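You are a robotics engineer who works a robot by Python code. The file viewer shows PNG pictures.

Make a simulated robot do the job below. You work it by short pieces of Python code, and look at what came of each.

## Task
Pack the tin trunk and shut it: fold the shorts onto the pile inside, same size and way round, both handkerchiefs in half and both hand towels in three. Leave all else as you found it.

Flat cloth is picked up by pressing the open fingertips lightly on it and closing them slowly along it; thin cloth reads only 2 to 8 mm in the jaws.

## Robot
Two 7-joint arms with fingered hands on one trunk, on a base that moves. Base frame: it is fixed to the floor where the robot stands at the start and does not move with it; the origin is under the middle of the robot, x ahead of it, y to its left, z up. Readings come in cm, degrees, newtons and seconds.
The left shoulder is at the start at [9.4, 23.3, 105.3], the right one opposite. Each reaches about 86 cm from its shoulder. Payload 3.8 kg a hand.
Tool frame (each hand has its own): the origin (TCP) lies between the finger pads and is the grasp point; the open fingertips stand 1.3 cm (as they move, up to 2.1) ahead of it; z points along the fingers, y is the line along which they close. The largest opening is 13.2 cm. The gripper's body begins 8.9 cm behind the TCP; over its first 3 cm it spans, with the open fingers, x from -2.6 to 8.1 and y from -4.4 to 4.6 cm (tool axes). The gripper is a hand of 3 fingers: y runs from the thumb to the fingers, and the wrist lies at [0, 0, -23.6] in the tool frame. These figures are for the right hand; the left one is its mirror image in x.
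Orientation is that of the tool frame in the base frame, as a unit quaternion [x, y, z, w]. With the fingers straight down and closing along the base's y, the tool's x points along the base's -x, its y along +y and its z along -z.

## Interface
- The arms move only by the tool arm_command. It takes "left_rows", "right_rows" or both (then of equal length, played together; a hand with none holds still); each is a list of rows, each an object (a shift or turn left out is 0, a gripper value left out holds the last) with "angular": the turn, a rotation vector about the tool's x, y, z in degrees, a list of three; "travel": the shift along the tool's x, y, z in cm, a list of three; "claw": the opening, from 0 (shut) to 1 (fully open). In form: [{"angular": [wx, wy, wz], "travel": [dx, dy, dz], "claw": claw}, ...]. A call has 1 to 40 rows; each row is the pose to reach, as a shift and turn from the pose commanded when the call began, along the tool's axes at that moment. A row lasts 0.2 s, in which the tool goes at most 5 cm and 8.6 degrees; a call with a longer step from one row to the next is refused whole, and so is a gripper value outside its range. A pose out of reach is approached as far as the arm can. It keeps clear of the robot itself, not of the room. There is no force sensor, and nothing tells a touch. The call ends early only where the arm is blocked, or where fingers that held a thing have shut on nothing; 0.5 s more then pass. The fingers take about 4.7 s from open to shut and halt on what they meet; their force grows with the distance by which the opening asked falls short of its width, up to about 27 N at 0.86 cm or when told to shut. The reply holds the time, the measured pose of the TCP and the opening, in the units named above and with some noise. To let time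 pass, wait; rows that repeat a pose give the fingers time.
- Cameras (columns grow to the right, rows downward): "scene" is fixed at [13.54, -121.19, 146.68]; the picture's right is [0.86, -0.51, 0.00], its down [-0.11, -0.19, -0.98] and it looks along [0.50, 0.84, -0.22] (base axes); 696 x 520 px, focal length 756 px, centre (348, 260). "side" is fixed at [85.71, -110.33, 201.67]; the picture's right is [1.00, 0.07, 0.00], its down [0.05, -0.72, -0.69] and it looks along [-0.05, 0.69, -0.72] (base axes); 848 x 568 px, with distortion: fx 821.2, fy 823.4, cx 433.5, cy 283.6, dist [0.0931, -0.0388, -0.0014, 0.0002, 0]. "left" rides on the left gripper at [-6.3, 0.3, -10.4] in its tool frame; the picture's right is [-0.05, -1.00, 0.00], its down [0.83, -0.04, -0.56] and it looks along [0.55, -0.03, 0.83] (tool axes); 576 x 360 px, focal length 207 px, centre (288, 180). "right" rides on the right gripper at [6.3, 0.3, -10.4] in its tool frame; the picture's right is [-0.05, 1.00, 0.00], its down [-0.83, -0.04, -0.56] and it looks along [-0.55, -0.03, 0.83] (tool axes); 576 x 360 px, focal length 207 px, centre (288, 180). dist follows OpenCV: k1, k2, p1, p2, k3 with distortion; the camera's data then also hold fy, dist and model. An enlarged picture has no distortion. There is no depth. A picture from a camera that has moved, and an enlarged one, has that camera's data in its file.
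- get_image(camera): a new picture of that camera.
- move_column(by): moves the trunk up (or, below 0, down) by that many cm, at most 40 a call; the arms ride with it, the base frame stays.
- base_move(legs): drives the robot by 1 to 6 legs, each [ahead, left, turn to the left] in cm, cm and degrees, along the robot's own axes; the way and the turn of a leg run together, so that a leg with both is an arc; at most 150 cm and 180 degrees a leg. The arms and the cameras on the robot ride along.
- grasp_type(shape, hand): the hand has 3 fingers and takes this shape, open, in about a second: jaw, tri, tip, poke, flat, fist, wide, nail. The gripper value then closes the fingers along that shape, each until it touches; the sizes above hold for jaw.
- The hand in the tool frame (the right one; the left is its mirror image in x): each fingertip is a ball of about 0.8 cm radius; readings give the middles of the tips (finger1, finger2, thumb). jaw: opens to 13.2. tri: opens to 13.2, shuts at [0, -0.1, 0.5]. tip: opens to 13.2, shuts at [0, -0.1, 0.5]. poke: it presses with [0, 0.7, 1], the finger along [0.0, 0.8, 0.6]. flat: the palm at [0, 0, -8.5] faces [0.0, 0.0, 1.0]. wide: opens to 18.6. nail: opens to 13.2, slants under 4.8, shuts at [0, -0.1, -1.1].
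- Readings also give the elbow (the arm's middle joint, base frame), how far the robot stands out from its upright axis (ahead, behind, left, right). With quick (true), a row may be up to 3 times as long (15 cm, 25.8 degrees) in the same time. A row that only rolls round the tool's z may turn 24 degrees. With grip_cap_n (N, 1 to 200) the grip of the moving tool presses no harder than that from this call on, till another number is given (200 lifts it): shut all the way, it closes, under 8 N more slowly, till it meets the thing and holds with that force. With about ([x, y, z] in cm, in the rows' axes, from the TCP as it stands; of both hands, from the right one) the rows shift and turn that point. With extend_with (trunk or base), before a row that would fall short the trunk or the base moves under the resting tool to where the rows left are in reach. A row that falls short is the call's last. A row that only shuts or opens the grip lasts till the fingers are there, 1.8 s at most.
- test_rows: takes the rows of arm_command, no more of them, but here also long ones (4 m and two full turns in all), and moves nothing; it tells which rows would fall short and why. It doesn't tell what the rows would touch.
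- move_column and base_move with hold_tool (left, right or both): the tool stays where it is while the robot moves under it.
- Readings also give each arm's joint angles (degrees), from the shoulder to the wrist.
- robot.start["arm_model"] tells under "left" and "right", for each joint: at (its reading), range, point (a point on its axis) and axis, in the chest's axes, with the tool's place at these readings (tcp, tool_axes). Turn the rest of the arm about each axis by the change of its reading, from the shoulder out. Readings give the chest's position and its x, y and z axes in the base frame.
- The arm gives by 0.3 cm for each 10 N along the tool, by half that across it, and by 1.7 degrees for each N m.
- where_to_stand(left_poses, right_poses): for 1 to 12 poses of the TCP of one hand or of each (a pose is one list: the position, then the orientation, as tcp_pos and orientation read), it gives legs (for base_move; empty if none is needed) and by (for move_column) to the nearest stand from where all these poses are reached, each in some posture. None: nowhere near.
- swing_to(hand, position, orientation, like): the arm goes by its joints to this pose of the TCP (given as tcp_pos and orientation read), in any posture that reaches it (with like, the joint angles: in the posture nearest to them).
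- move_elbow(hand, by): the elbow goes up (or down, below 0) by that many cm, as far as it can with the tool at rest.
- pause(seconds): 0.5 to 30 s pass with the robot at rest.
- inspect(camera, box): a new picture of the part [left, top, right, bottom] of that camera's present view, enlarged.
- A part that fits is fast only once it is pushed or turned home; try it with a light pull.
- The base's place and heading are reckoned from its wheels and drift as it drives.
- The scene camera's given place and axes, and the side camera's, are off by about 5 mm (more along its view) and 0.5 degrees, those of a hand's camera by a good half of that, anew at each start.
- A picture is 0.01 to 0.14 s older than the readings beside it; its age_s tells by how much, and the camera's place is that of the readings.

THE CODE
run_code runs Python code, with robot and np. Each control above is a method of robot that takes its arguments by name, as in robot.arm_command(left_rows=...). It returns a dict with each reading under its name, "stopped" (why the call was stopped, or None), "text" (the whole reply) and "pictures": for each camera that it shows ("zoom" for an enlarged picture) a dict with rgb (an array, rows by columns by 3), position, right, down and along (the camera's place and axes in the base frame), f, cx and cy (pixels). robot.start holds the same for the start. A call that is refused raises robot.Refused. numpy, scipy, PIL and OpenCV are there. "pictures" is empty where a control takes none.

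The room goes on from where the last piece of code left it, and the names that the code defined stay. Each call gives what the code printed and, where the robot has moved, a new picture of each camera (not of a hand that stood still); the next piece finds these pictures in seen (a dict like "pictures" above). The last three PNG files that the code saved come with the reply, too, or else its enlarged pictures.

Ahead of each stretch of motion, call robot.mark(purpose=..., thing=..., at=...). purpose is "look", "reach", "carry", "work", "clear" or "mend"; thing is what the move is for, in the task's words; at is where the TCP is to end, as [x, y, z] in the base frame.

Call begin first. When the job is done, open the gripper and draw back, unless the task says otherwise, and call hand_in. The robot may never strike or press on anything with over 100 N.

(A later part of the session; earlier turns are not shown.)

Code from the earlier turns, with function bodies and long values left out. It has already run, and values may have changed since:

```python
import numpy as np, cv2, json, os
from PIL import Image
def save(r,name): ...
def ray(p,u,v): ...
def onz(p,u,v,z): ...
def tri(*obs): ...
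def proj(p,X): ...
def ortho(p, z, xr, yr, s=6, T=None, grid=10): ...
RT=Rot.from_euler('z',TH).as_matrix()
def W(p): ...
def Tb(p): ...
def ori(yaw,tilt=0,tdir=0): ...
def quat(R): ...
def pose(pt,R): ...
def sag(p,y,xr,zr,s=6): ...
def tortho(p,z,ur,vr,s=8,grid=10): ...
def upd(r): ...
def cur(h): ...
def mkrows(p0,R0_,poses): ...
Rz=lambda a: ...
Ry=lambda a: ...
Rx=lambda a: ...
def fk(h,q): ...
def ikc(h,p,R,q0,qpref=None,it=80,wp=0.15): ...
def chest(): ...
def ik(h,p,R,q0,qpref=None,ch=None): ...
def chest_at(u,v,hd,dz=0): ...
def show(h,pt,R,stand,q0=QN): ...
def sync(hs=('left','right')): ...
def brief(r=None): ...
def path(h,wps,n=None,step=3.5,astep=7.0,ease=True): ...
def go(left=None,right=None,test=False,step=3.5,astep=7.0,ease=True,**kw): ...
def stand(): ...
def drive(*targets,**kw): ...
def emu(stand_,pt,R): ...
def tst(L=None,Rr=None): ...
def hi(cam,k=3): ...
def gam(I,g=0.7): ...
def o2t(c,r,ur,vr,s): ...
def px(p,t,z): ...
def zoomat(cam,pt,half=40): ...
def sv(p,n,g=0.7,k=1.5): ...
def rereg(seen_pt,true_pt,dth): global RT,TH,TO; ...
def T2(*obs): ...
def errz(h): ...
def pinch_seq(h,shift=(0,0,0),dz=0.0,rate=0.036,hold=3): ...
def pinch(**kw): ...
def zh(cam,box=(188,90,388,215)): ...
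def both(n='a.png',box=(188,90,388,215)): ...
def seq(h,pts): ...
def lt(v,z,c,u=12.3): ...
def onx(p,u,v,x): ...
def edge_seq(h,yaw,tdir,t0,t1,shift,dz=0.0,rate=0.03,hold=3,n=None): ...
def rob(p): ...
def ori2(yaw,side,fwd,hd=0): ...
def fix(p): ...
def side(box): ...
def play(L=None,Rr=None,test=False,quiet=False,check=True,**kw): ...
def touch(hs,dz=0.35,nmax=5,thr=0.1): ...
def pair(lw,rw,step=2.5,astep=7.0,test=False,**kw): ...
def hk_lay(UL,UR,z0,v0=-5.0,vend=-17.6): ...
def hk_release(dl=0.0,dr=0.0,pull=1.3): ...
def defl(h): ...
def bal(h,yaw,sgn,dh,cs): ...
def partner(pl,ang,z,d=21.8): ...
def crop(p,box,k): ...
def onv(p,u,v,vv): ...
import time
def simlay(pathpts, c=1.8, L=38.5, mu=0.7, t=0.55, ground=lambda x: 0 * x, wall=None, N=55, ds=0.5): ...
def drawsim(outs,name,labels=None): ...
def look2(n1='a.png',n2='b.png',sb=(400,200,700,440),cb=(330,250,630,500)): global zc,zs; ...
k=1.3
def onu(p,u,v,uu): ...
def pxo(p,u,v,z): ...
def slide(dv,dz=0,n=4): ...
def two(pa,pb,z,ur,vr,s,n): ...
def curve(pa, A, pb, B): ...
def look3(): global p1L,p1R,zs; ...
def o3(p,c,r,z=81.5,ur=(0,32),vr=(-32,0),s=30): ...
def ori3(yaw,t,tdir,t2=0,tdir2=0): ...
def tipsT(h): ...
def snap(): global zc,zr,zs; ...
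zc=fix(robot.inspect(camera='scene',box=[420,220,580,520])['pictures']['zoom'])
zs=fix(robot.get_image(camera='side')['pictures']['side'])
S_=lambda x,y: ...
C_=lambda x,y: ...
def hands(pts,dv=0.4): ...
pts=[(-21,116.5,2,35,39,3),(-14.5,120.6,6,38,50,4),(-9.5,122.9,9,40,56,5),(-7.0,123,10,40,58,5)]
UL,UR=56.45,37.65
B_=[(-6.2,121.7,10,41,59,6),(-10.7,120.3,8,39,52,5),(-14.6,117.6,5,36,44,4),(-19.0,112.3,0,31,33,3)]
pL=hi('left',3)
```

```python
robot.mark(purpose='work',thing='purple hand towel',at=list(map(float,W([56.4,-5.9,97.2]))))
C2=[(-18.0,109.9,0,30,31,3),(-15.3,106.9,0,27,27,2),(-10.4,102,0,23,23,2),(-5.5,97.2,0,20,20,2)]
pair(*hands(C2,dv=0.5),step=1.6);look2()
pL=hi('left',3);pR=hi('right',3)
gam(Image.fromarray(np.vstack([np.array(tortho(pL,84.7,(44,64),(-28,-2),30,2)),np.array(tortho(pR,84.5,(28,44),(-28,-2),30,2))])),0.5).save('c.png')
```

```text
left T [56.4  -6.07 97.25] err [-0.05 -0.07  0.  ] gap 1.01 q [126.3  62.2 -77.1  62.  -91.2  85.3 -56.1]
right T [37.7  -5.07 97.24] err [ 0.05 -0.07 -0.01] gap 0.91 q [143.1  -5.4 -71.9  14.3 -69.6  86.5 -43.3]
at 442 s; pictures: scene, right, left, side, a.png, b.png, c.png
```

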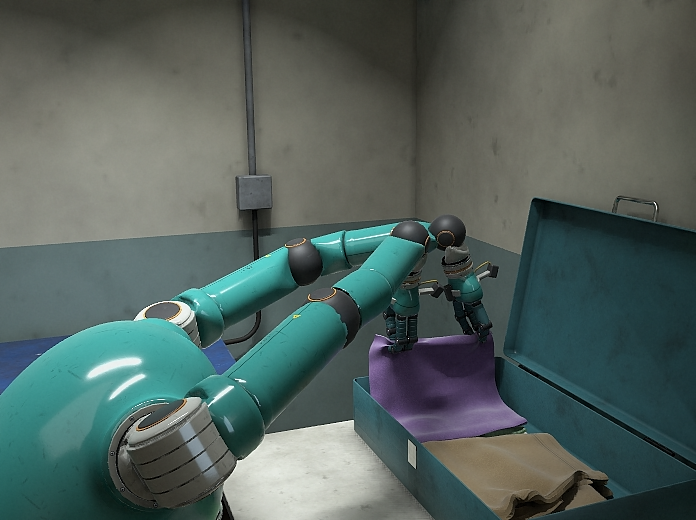

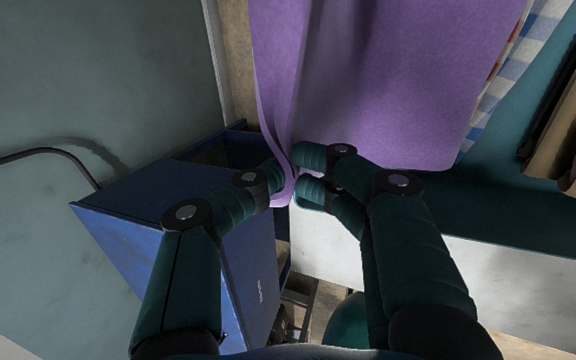

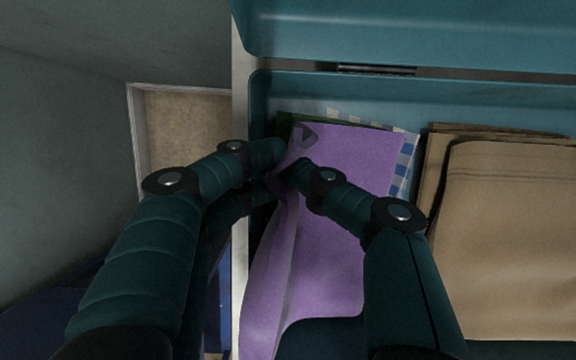

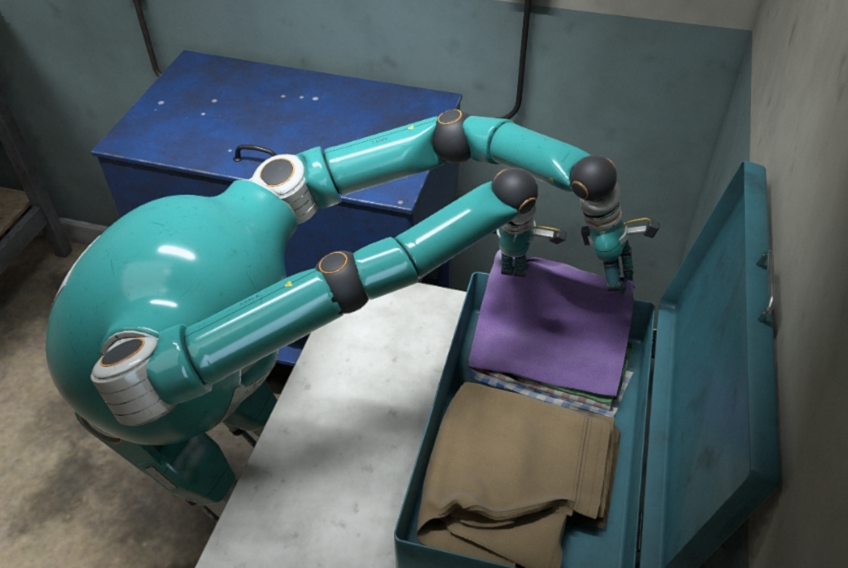

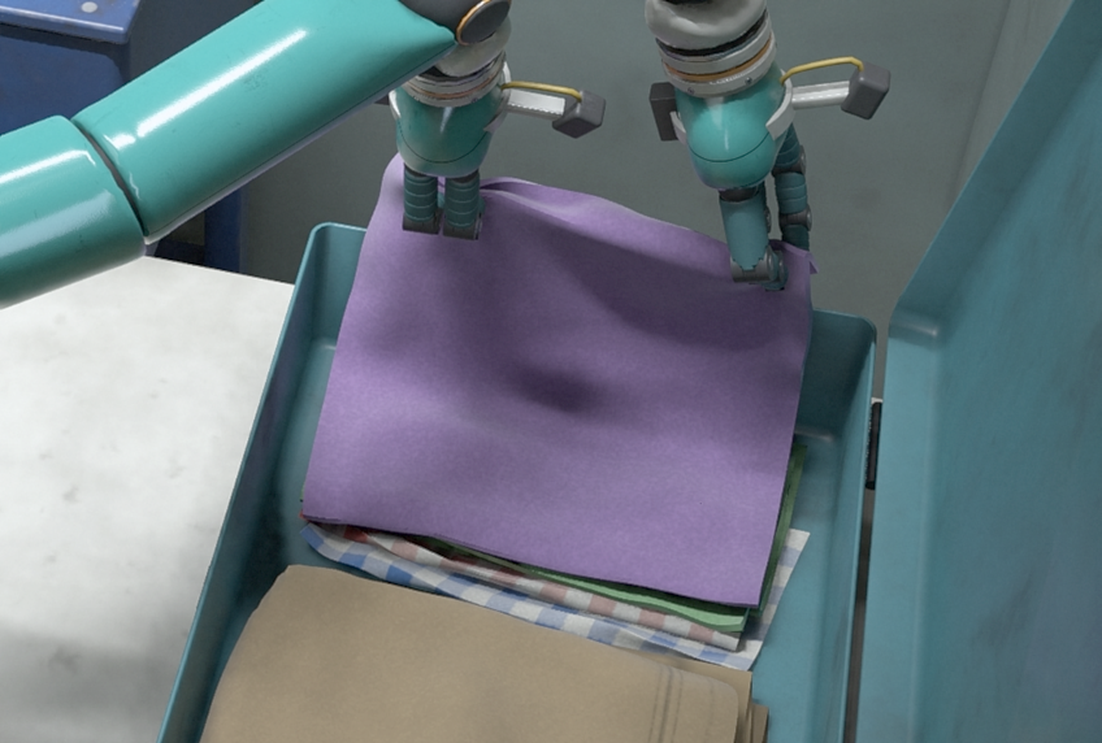

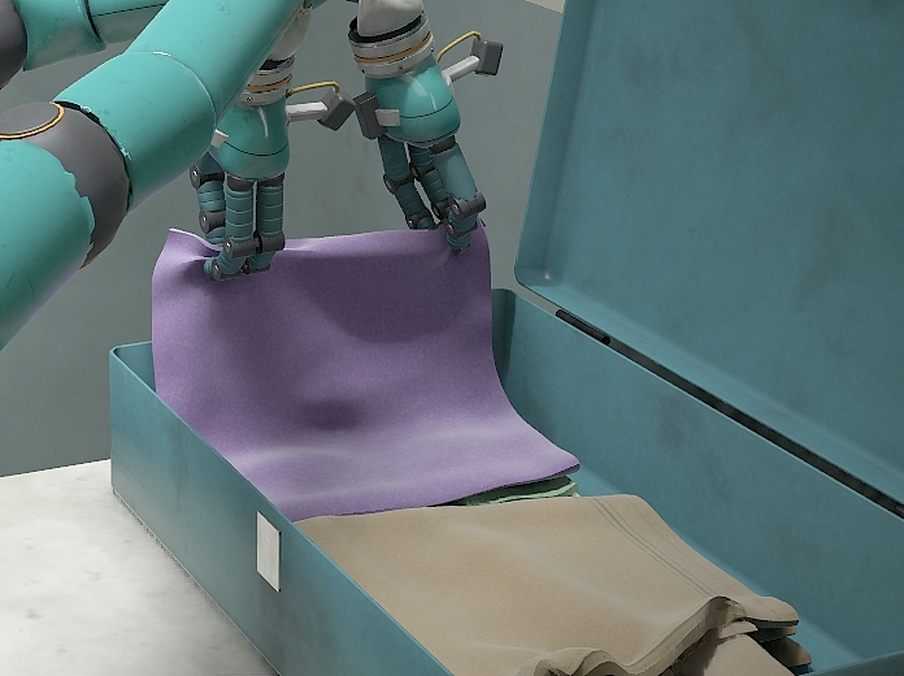

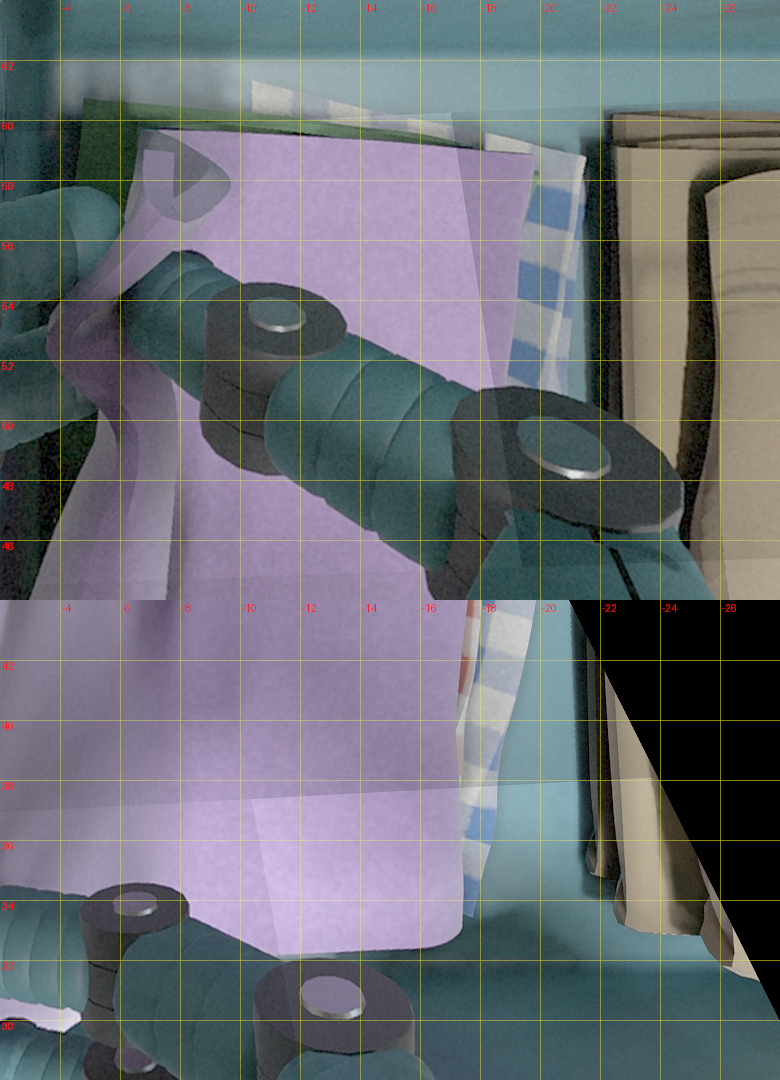

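```python
robot.mark(purpose='work',thing='purple hand towel',at=list(map(float,W([56.4,-15.1,87.2]))))
D_=[(-4.7,95.2,2,19,24,3),(-6.4,92.7,6,18,23,3),(-10.6,89.3,12,17,22,3),(-14.6,87.2,16,17,21,4)]
pair(*hands(D_,dv=0.55),step=1.4);look2()
pL=hi('left',3);pR=hi('right',3)
gam(Image.fromarray(np.vstack([np.array(tortho(pL,85,(44,64),(-28,-2),30,2)),np.array(tortho(pR,84.5,(28,44),(-28,-2),30,2))])),0.5).save('c.png')
```

```text
left T [ 56.43 -15.2   87.21] err [-0.02 -0.05 -0.04] gap 0.98 q [ 124.2   40.4  -85.7   51.7 -101.1   88.1  -43.7]
right T [ 37.64 -14.06  87.21] err [-0.01 -0.01 -0.04] gap 0.91 q [127.8  23.5 -79.7  68.  -75.8  68.7 -25.6]
at 447 s; pictures: scene, right, left, side, a.png, b.png, c.png
```

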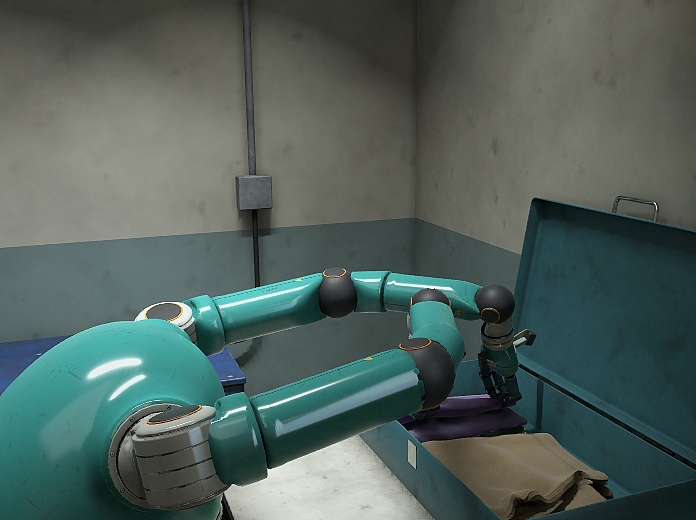

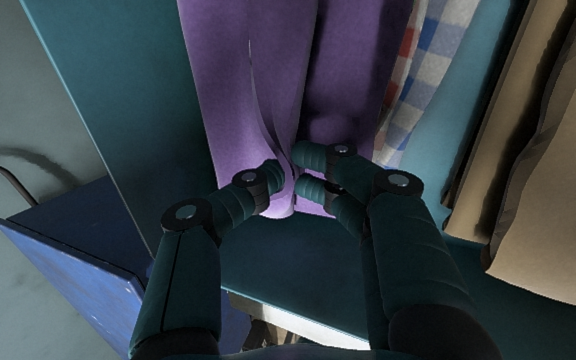

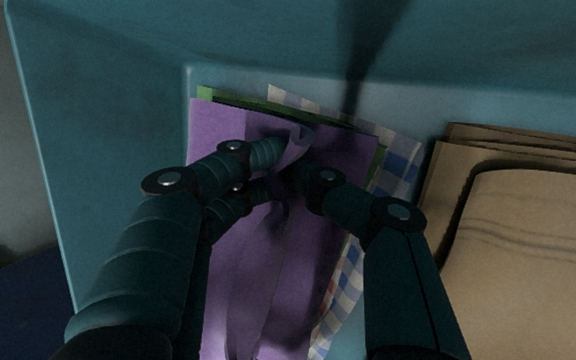

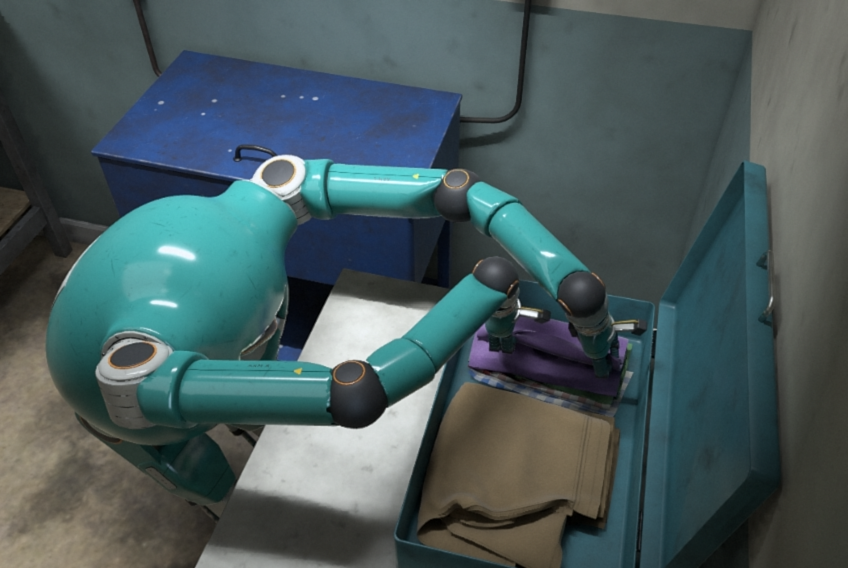

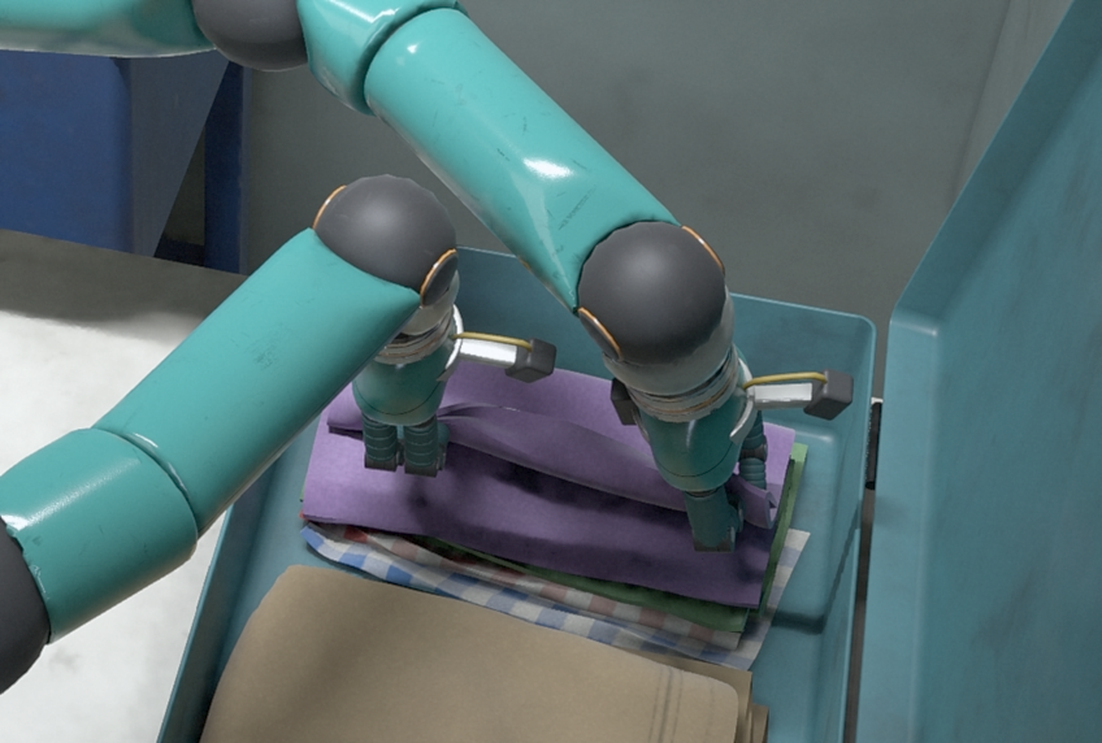

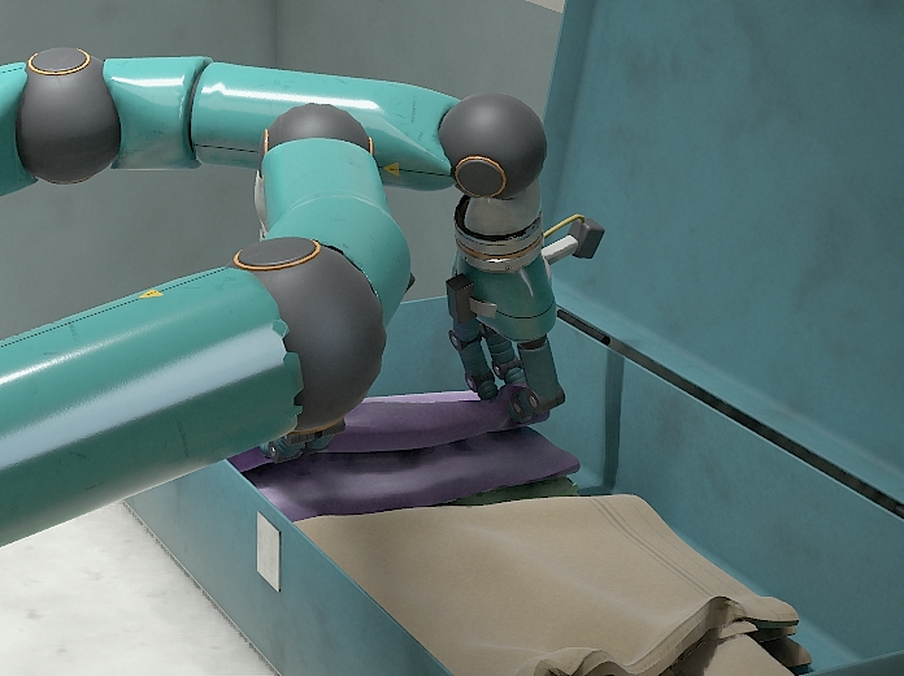

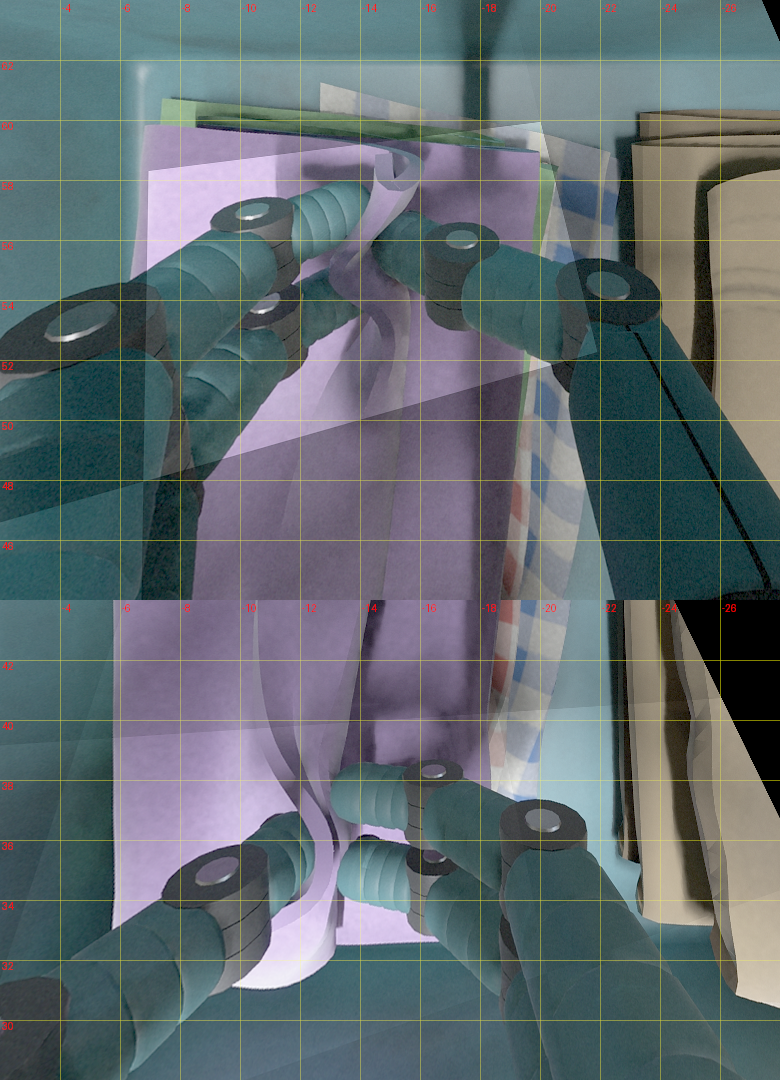

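```python
import inspect as _i
brief()
print(UL,UR)
look2()
```

```text
left T [ 56.43 -15.2   87.21] err [-0.02 -0.05 -0.04] gap 0.98 q [ 124.2   40.4  -85.7   51.7 -101.1   88.1  -43.7]
right T [ 37.64 -14.06  87.21] err [-0.01 -0.01 -0.04] gap 0.91 q [127.8  23.5 -79.7  68.  -75.8  68.7 -25.6]
56.45 37.65
at 449 s; pictures: a.png, b.png
```

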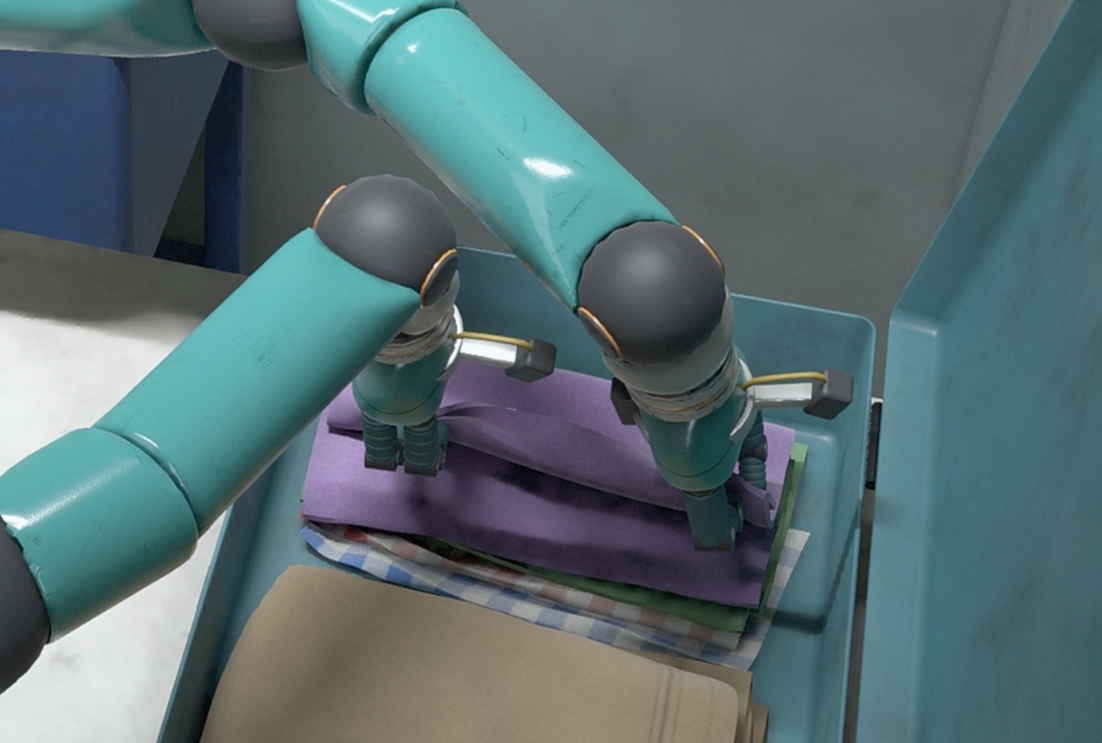

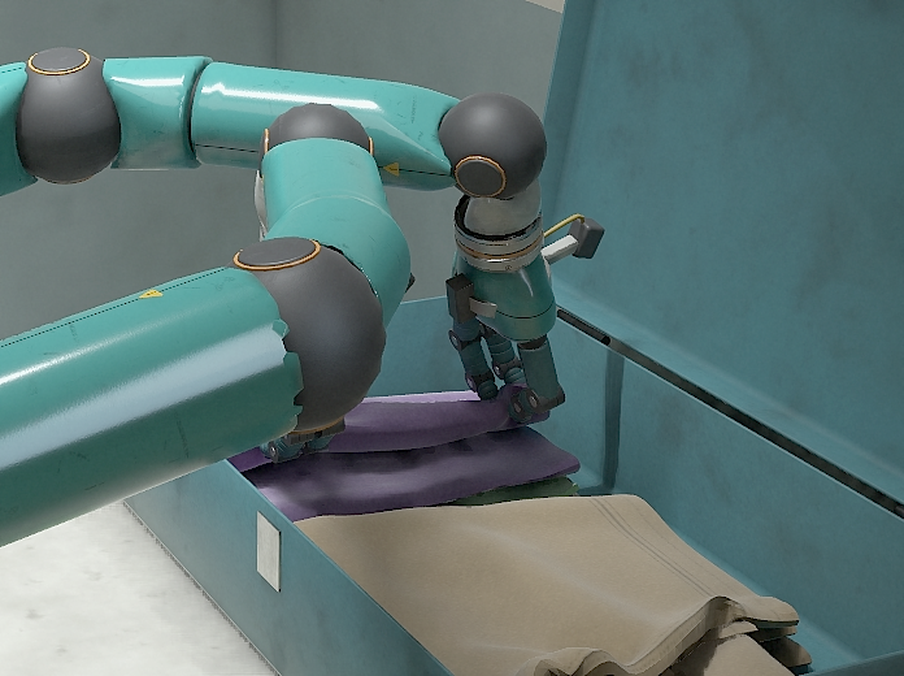

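```python
pl=robot.get_image(camera='left')['pictures']['left'];pr=robot.get_image(camera='right')['pictures']['right']
sv(pl,'a.png',0.7,2);sv(pr,'b.png',0.7,2)
z=side((460,290,640,410));sv(z,'c.png',0.7,1.3)
print(tipsT('left'),tipsT('right'))
```

```text
[[ 57.5 -14.5  87.4]
 [ 55.3 -14.4  86.8]
 [ 56.6 -15.9  86.9]] [[ 38.9 -14.8  86.7]
 [ 36.4 -14.8  86.5]
 [ 37.6 -13.   87.4]]
at 449 s; pictures: a.png, b.png, c.png
```

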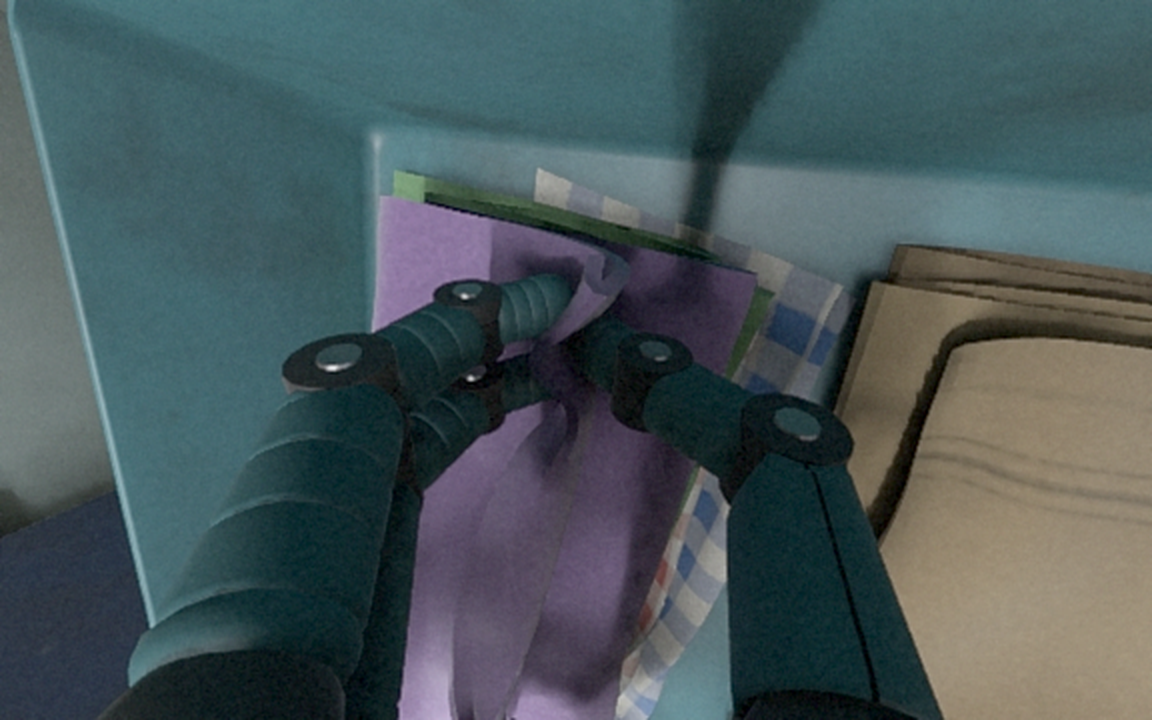

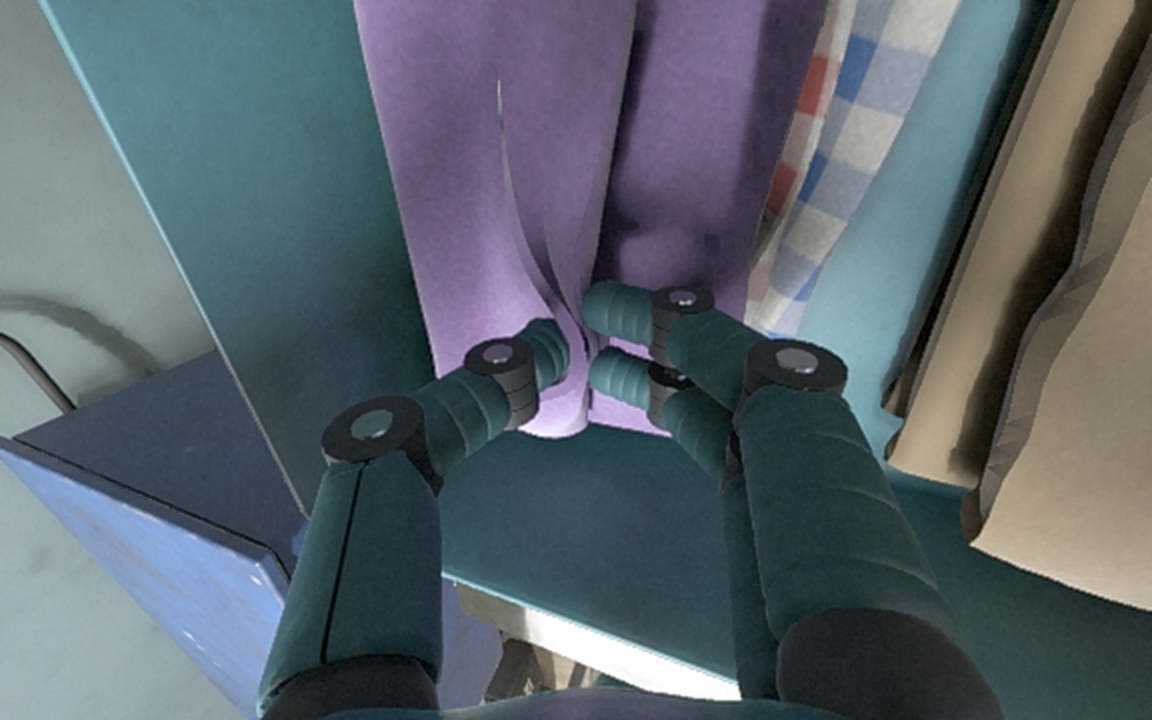

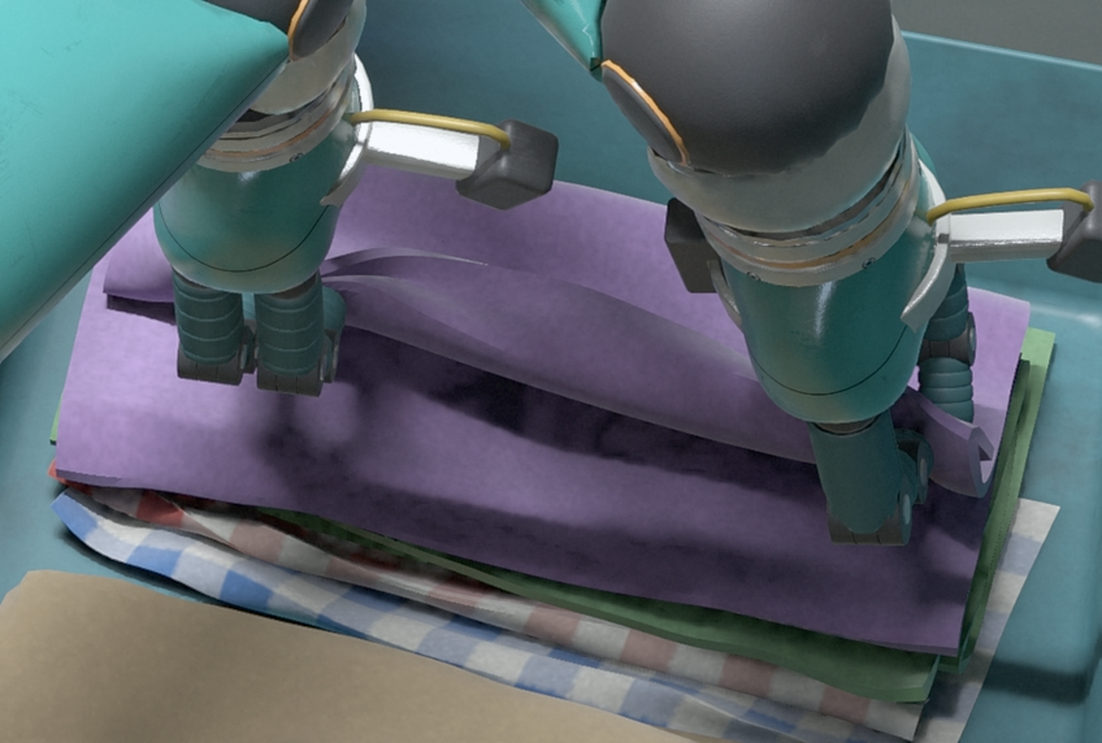

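```python
rows=[(-14.8,87.1,16,0),(-15.1,87.05,13,.14),(-15.7,87.0,10,.17),(-16.4,86.95,7,.17),(-17.2,86.95,4,.17),(-18.0,86.95,1,.17),(-18.7,87.0,-1,.17),(-19.2,87.1,-2,.17)]
L=seq('left',[([UL,v-0.55,z+0.05],ori2(0,s,17),c) for v,z,s,c in rows])
Rr=seq('right',[([UR,v+0.55-0.06*i,z+0.05],ori2(180,max(s+5,4),4),c) for i,(v,z,s,c) in enumerate(rows)])
robot.mark(purpose='clear',thing='purple hand towel',at=list(map(float,W([UL,-19.75,87.15]))))
play(L,Rr)
z=side((460,290,640,410));sv(z,'c.png',0.7,1.3)
pl=robot.get_image(camera='left')['pictures']['left'];pr=robot.get_image(camera='right')['pictures']['right']
sv(pl,'a.png',0.7,1.6);sv(pr,'b.png',0.7,1.6)
```

```text
left T [ 56.37 -19.75  87.15] err [-0.08 -0.    0.  ] gap 2.2 q [120.6  44.8 -77.6  56.3 -94.3  79.2 -45.3]
right T [ 37.61 -19.1   87.12] err [-0.04 -0.03 -0.03] gap 2.27 q [133.   21.  -85.2  64.2 -76.4  81.8 -24.9]
at 451 s; pictures: scene, right, left, side, c.png, a.png, b.png
```

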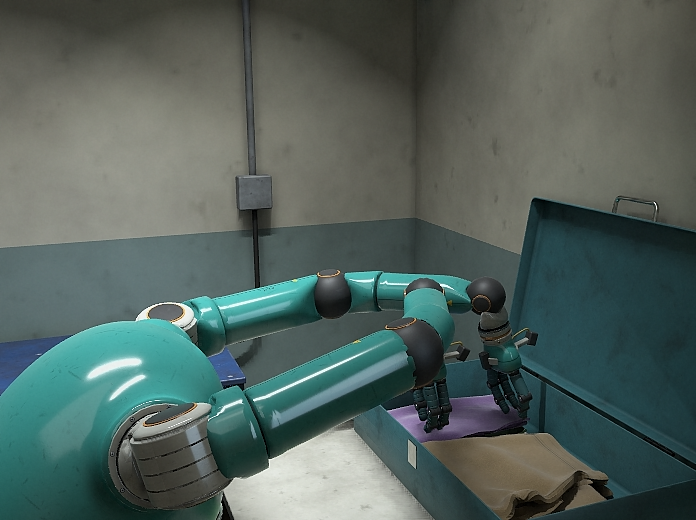

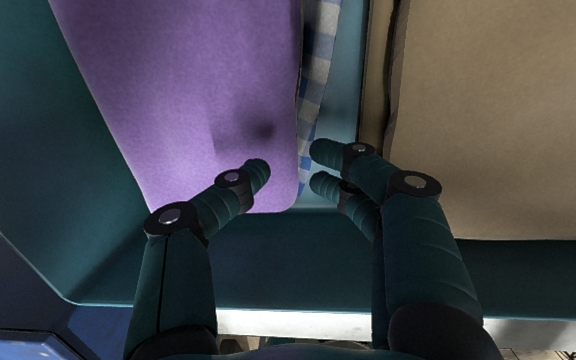

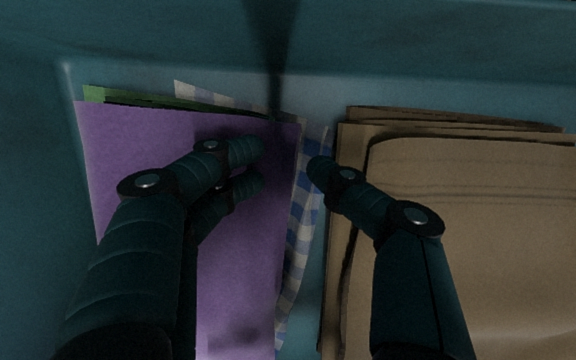

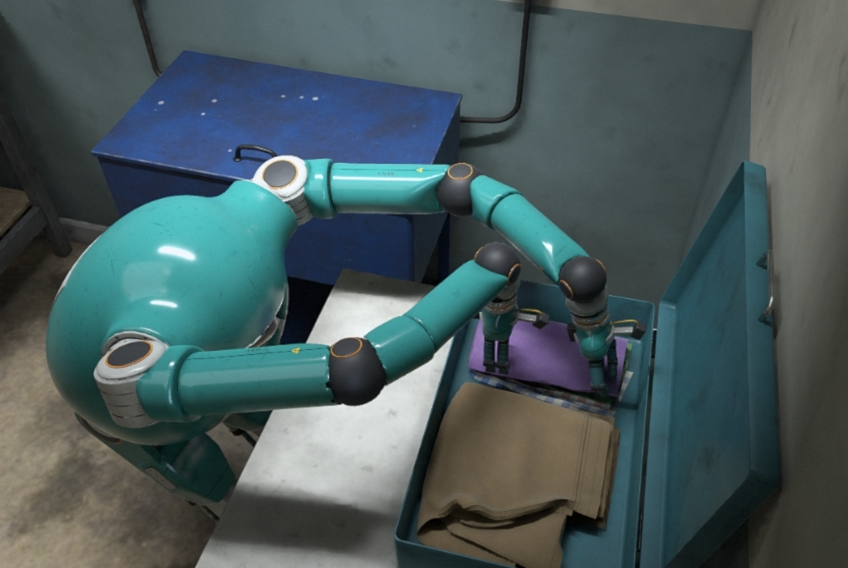

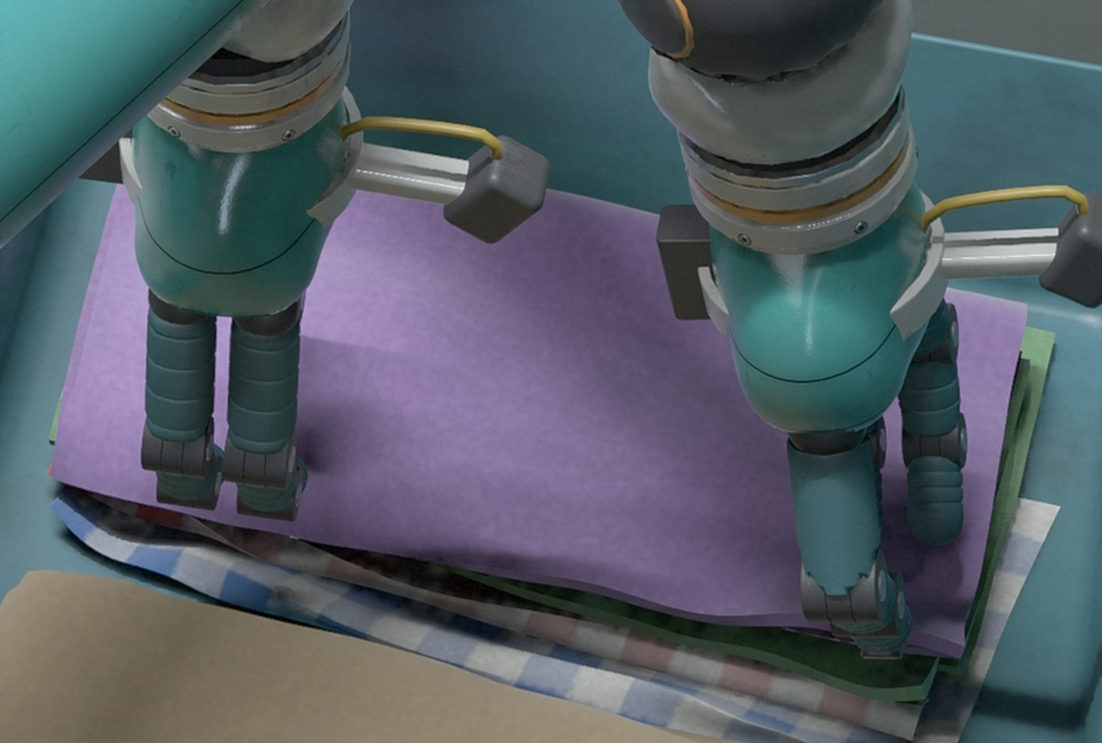

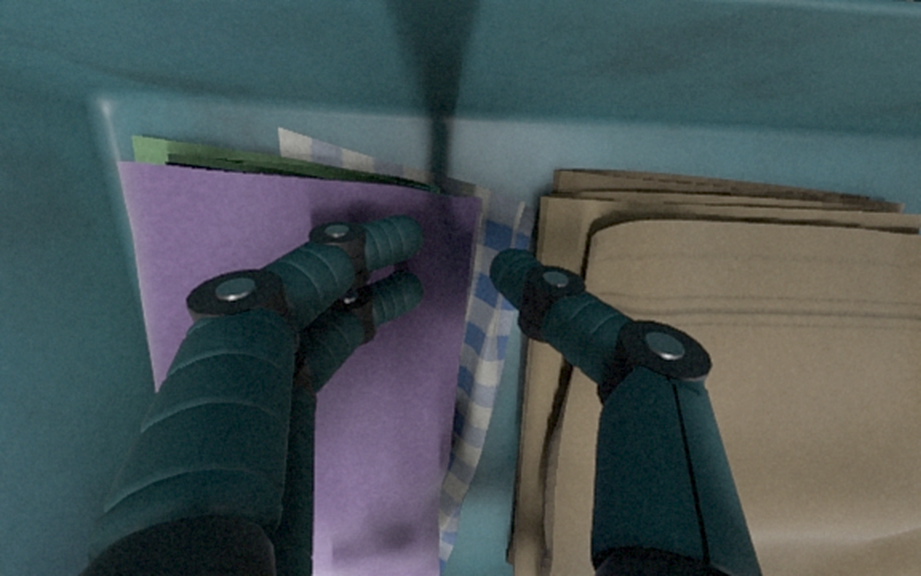

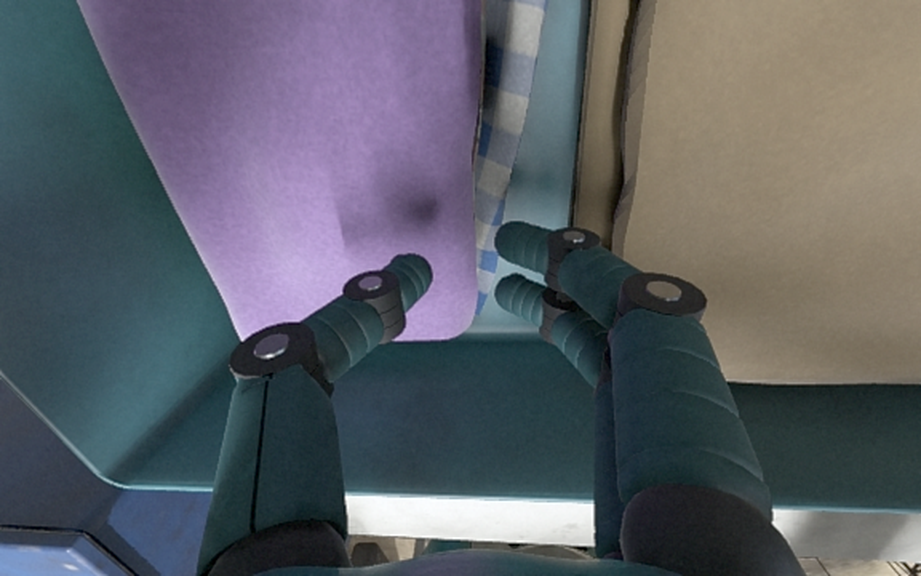

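```python
hc=fix(robot.inspect(camera='scene',box=[590,175,690,250])['pictures']['zoom']);sv(hc,'a.png',0.8,1.3)
hs=side((715,235,835,345));sv(hs,'b.png',0.8,1.3)
ls=side((560,140,848,568));sv(ls,'c.png',0.7,1.3)
print(hc['rgb'].shape,hs['rgb'].shape,ls['rgb'].shape)
```

```text
(520, 696, 3) (572, 848, 3) (572, 848, 3)
at 451 s; pictures: a.png, b.png, c.png
```

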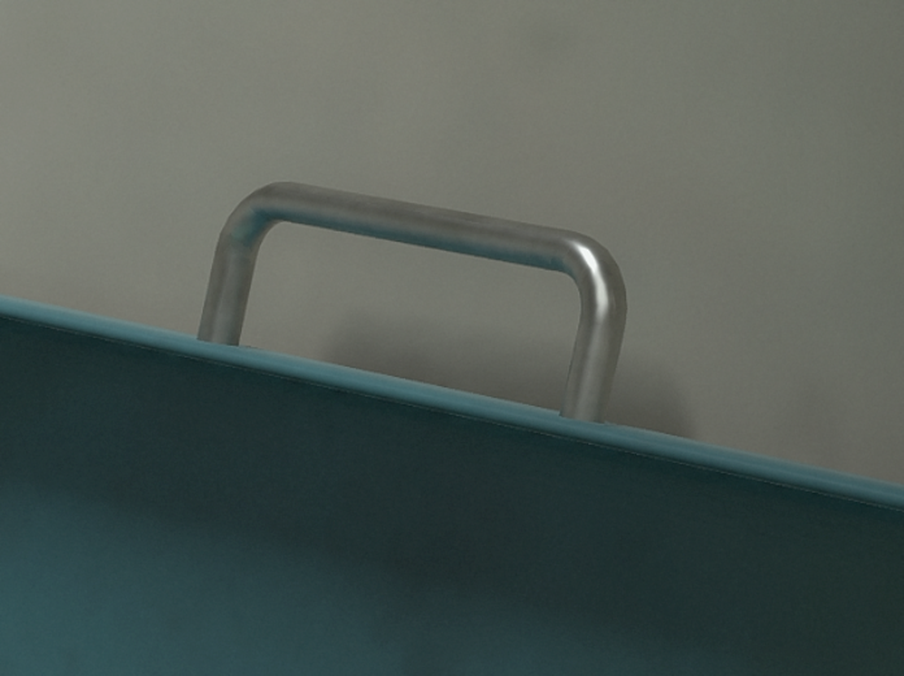

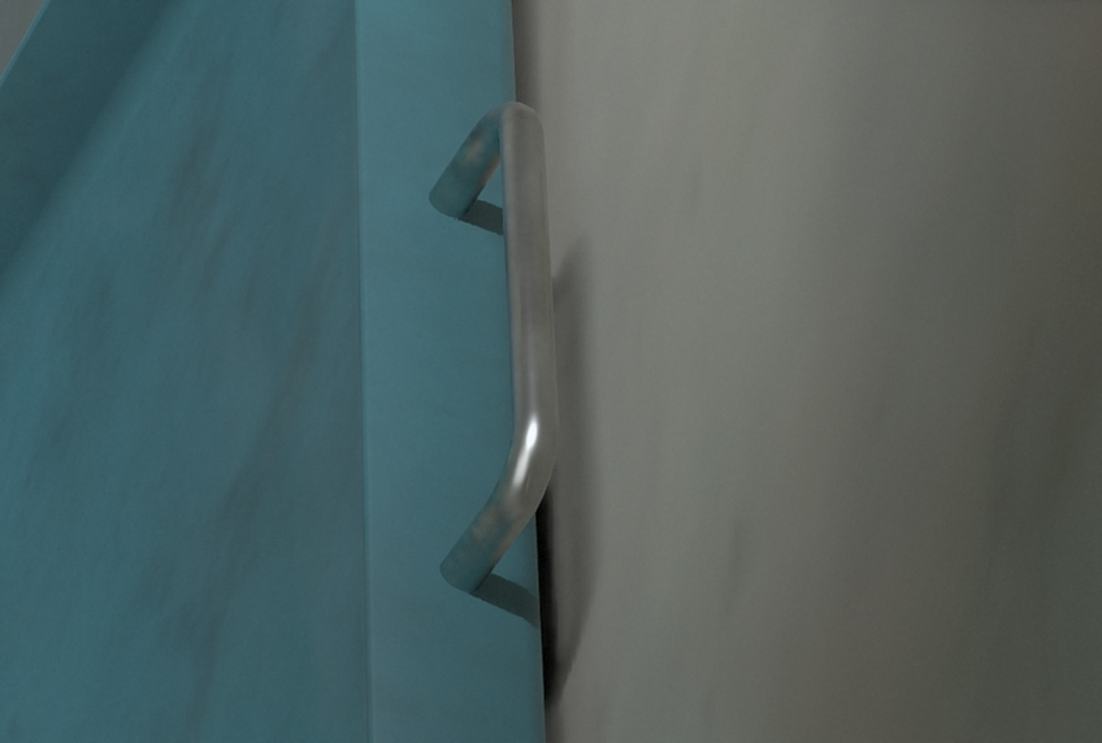

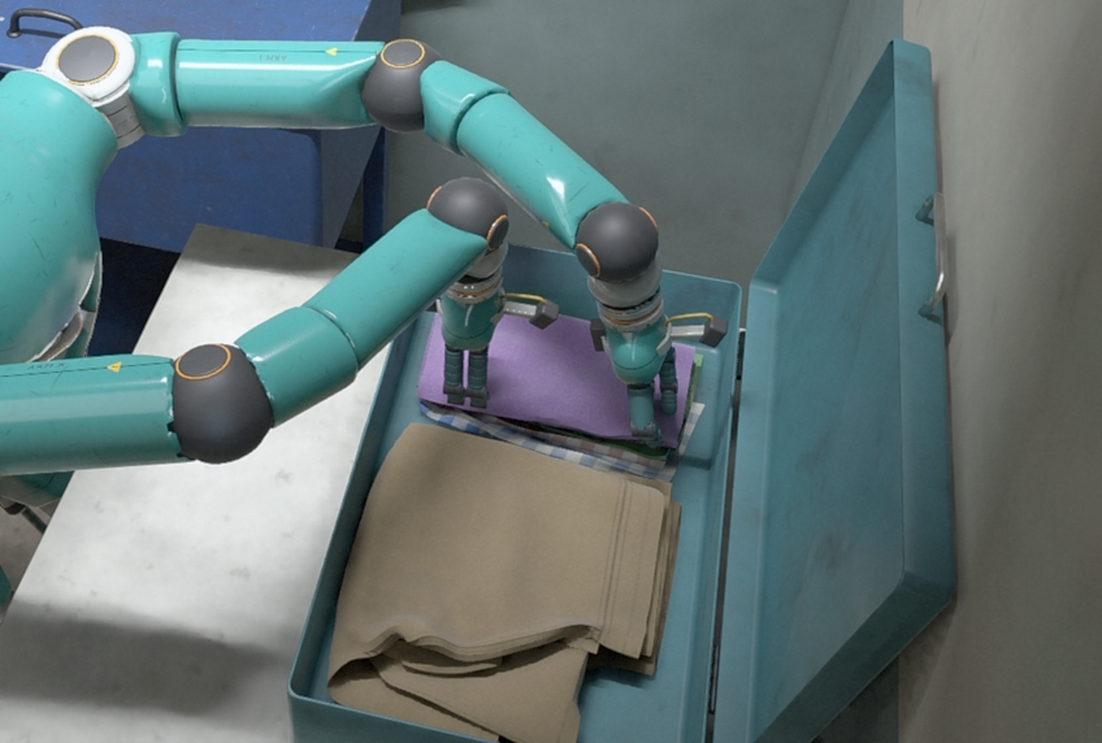

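```python
k=1.3
A=T2((hc,245/k,195/k),(hs,520/k,112/k))
B=T2((hc,610/k,257/k),(hs,538/k,468/k))
# post axes at the lid's rim as seen from scene
def onv(p,x,y,v):
    o,d=ray(p,x,y);o=Tb(o);d=d@RT;return o+d*(v-o[1])/d[1]
for nm,(x,y),v in(('foot far',(447,203),A[1]),('foot near',(460,577),B[1]),('rim far',(360,203),A[1]),('rim near',(368,577),B[1]),('back far',(519,203),A[1]),('back near',(538,577),B[1])):
    print(nm,onv(hs,x/k,y/k,v).round(2))
hg=fix(robot.inspect(camera='scene',box=[480,180,696,520])['pictures']['zoom']);sv(hg,'a.png',0.55,1.6)
hg2=side((600,270,720,420));sv(hg2,'b.png',0.6,1.3)
hg3=side((690,140,810,230));sv(hg3,'c.png',0.6,1.3)
print(hg['rgb'].shape)
```

```text
[ 71.   -26.73 127.82] [0.18, 0.18]
[ 71.15 -36.47 128.  ] [0.07, 0.07]
foot far [ 70.5 -26.7 125. ]
foot near [ 70.7 -36.5 124.9]
rim far [ 69.  -26.7 124.7]
rim near [ 69.2 -36.5 124.4]
back far [ 71.8 -26.7 125.4]
back near [ 72.  -36.5 125.2]
(520, 696, 3)
at 451 s; pictures: a.png, b.png, c.png
```

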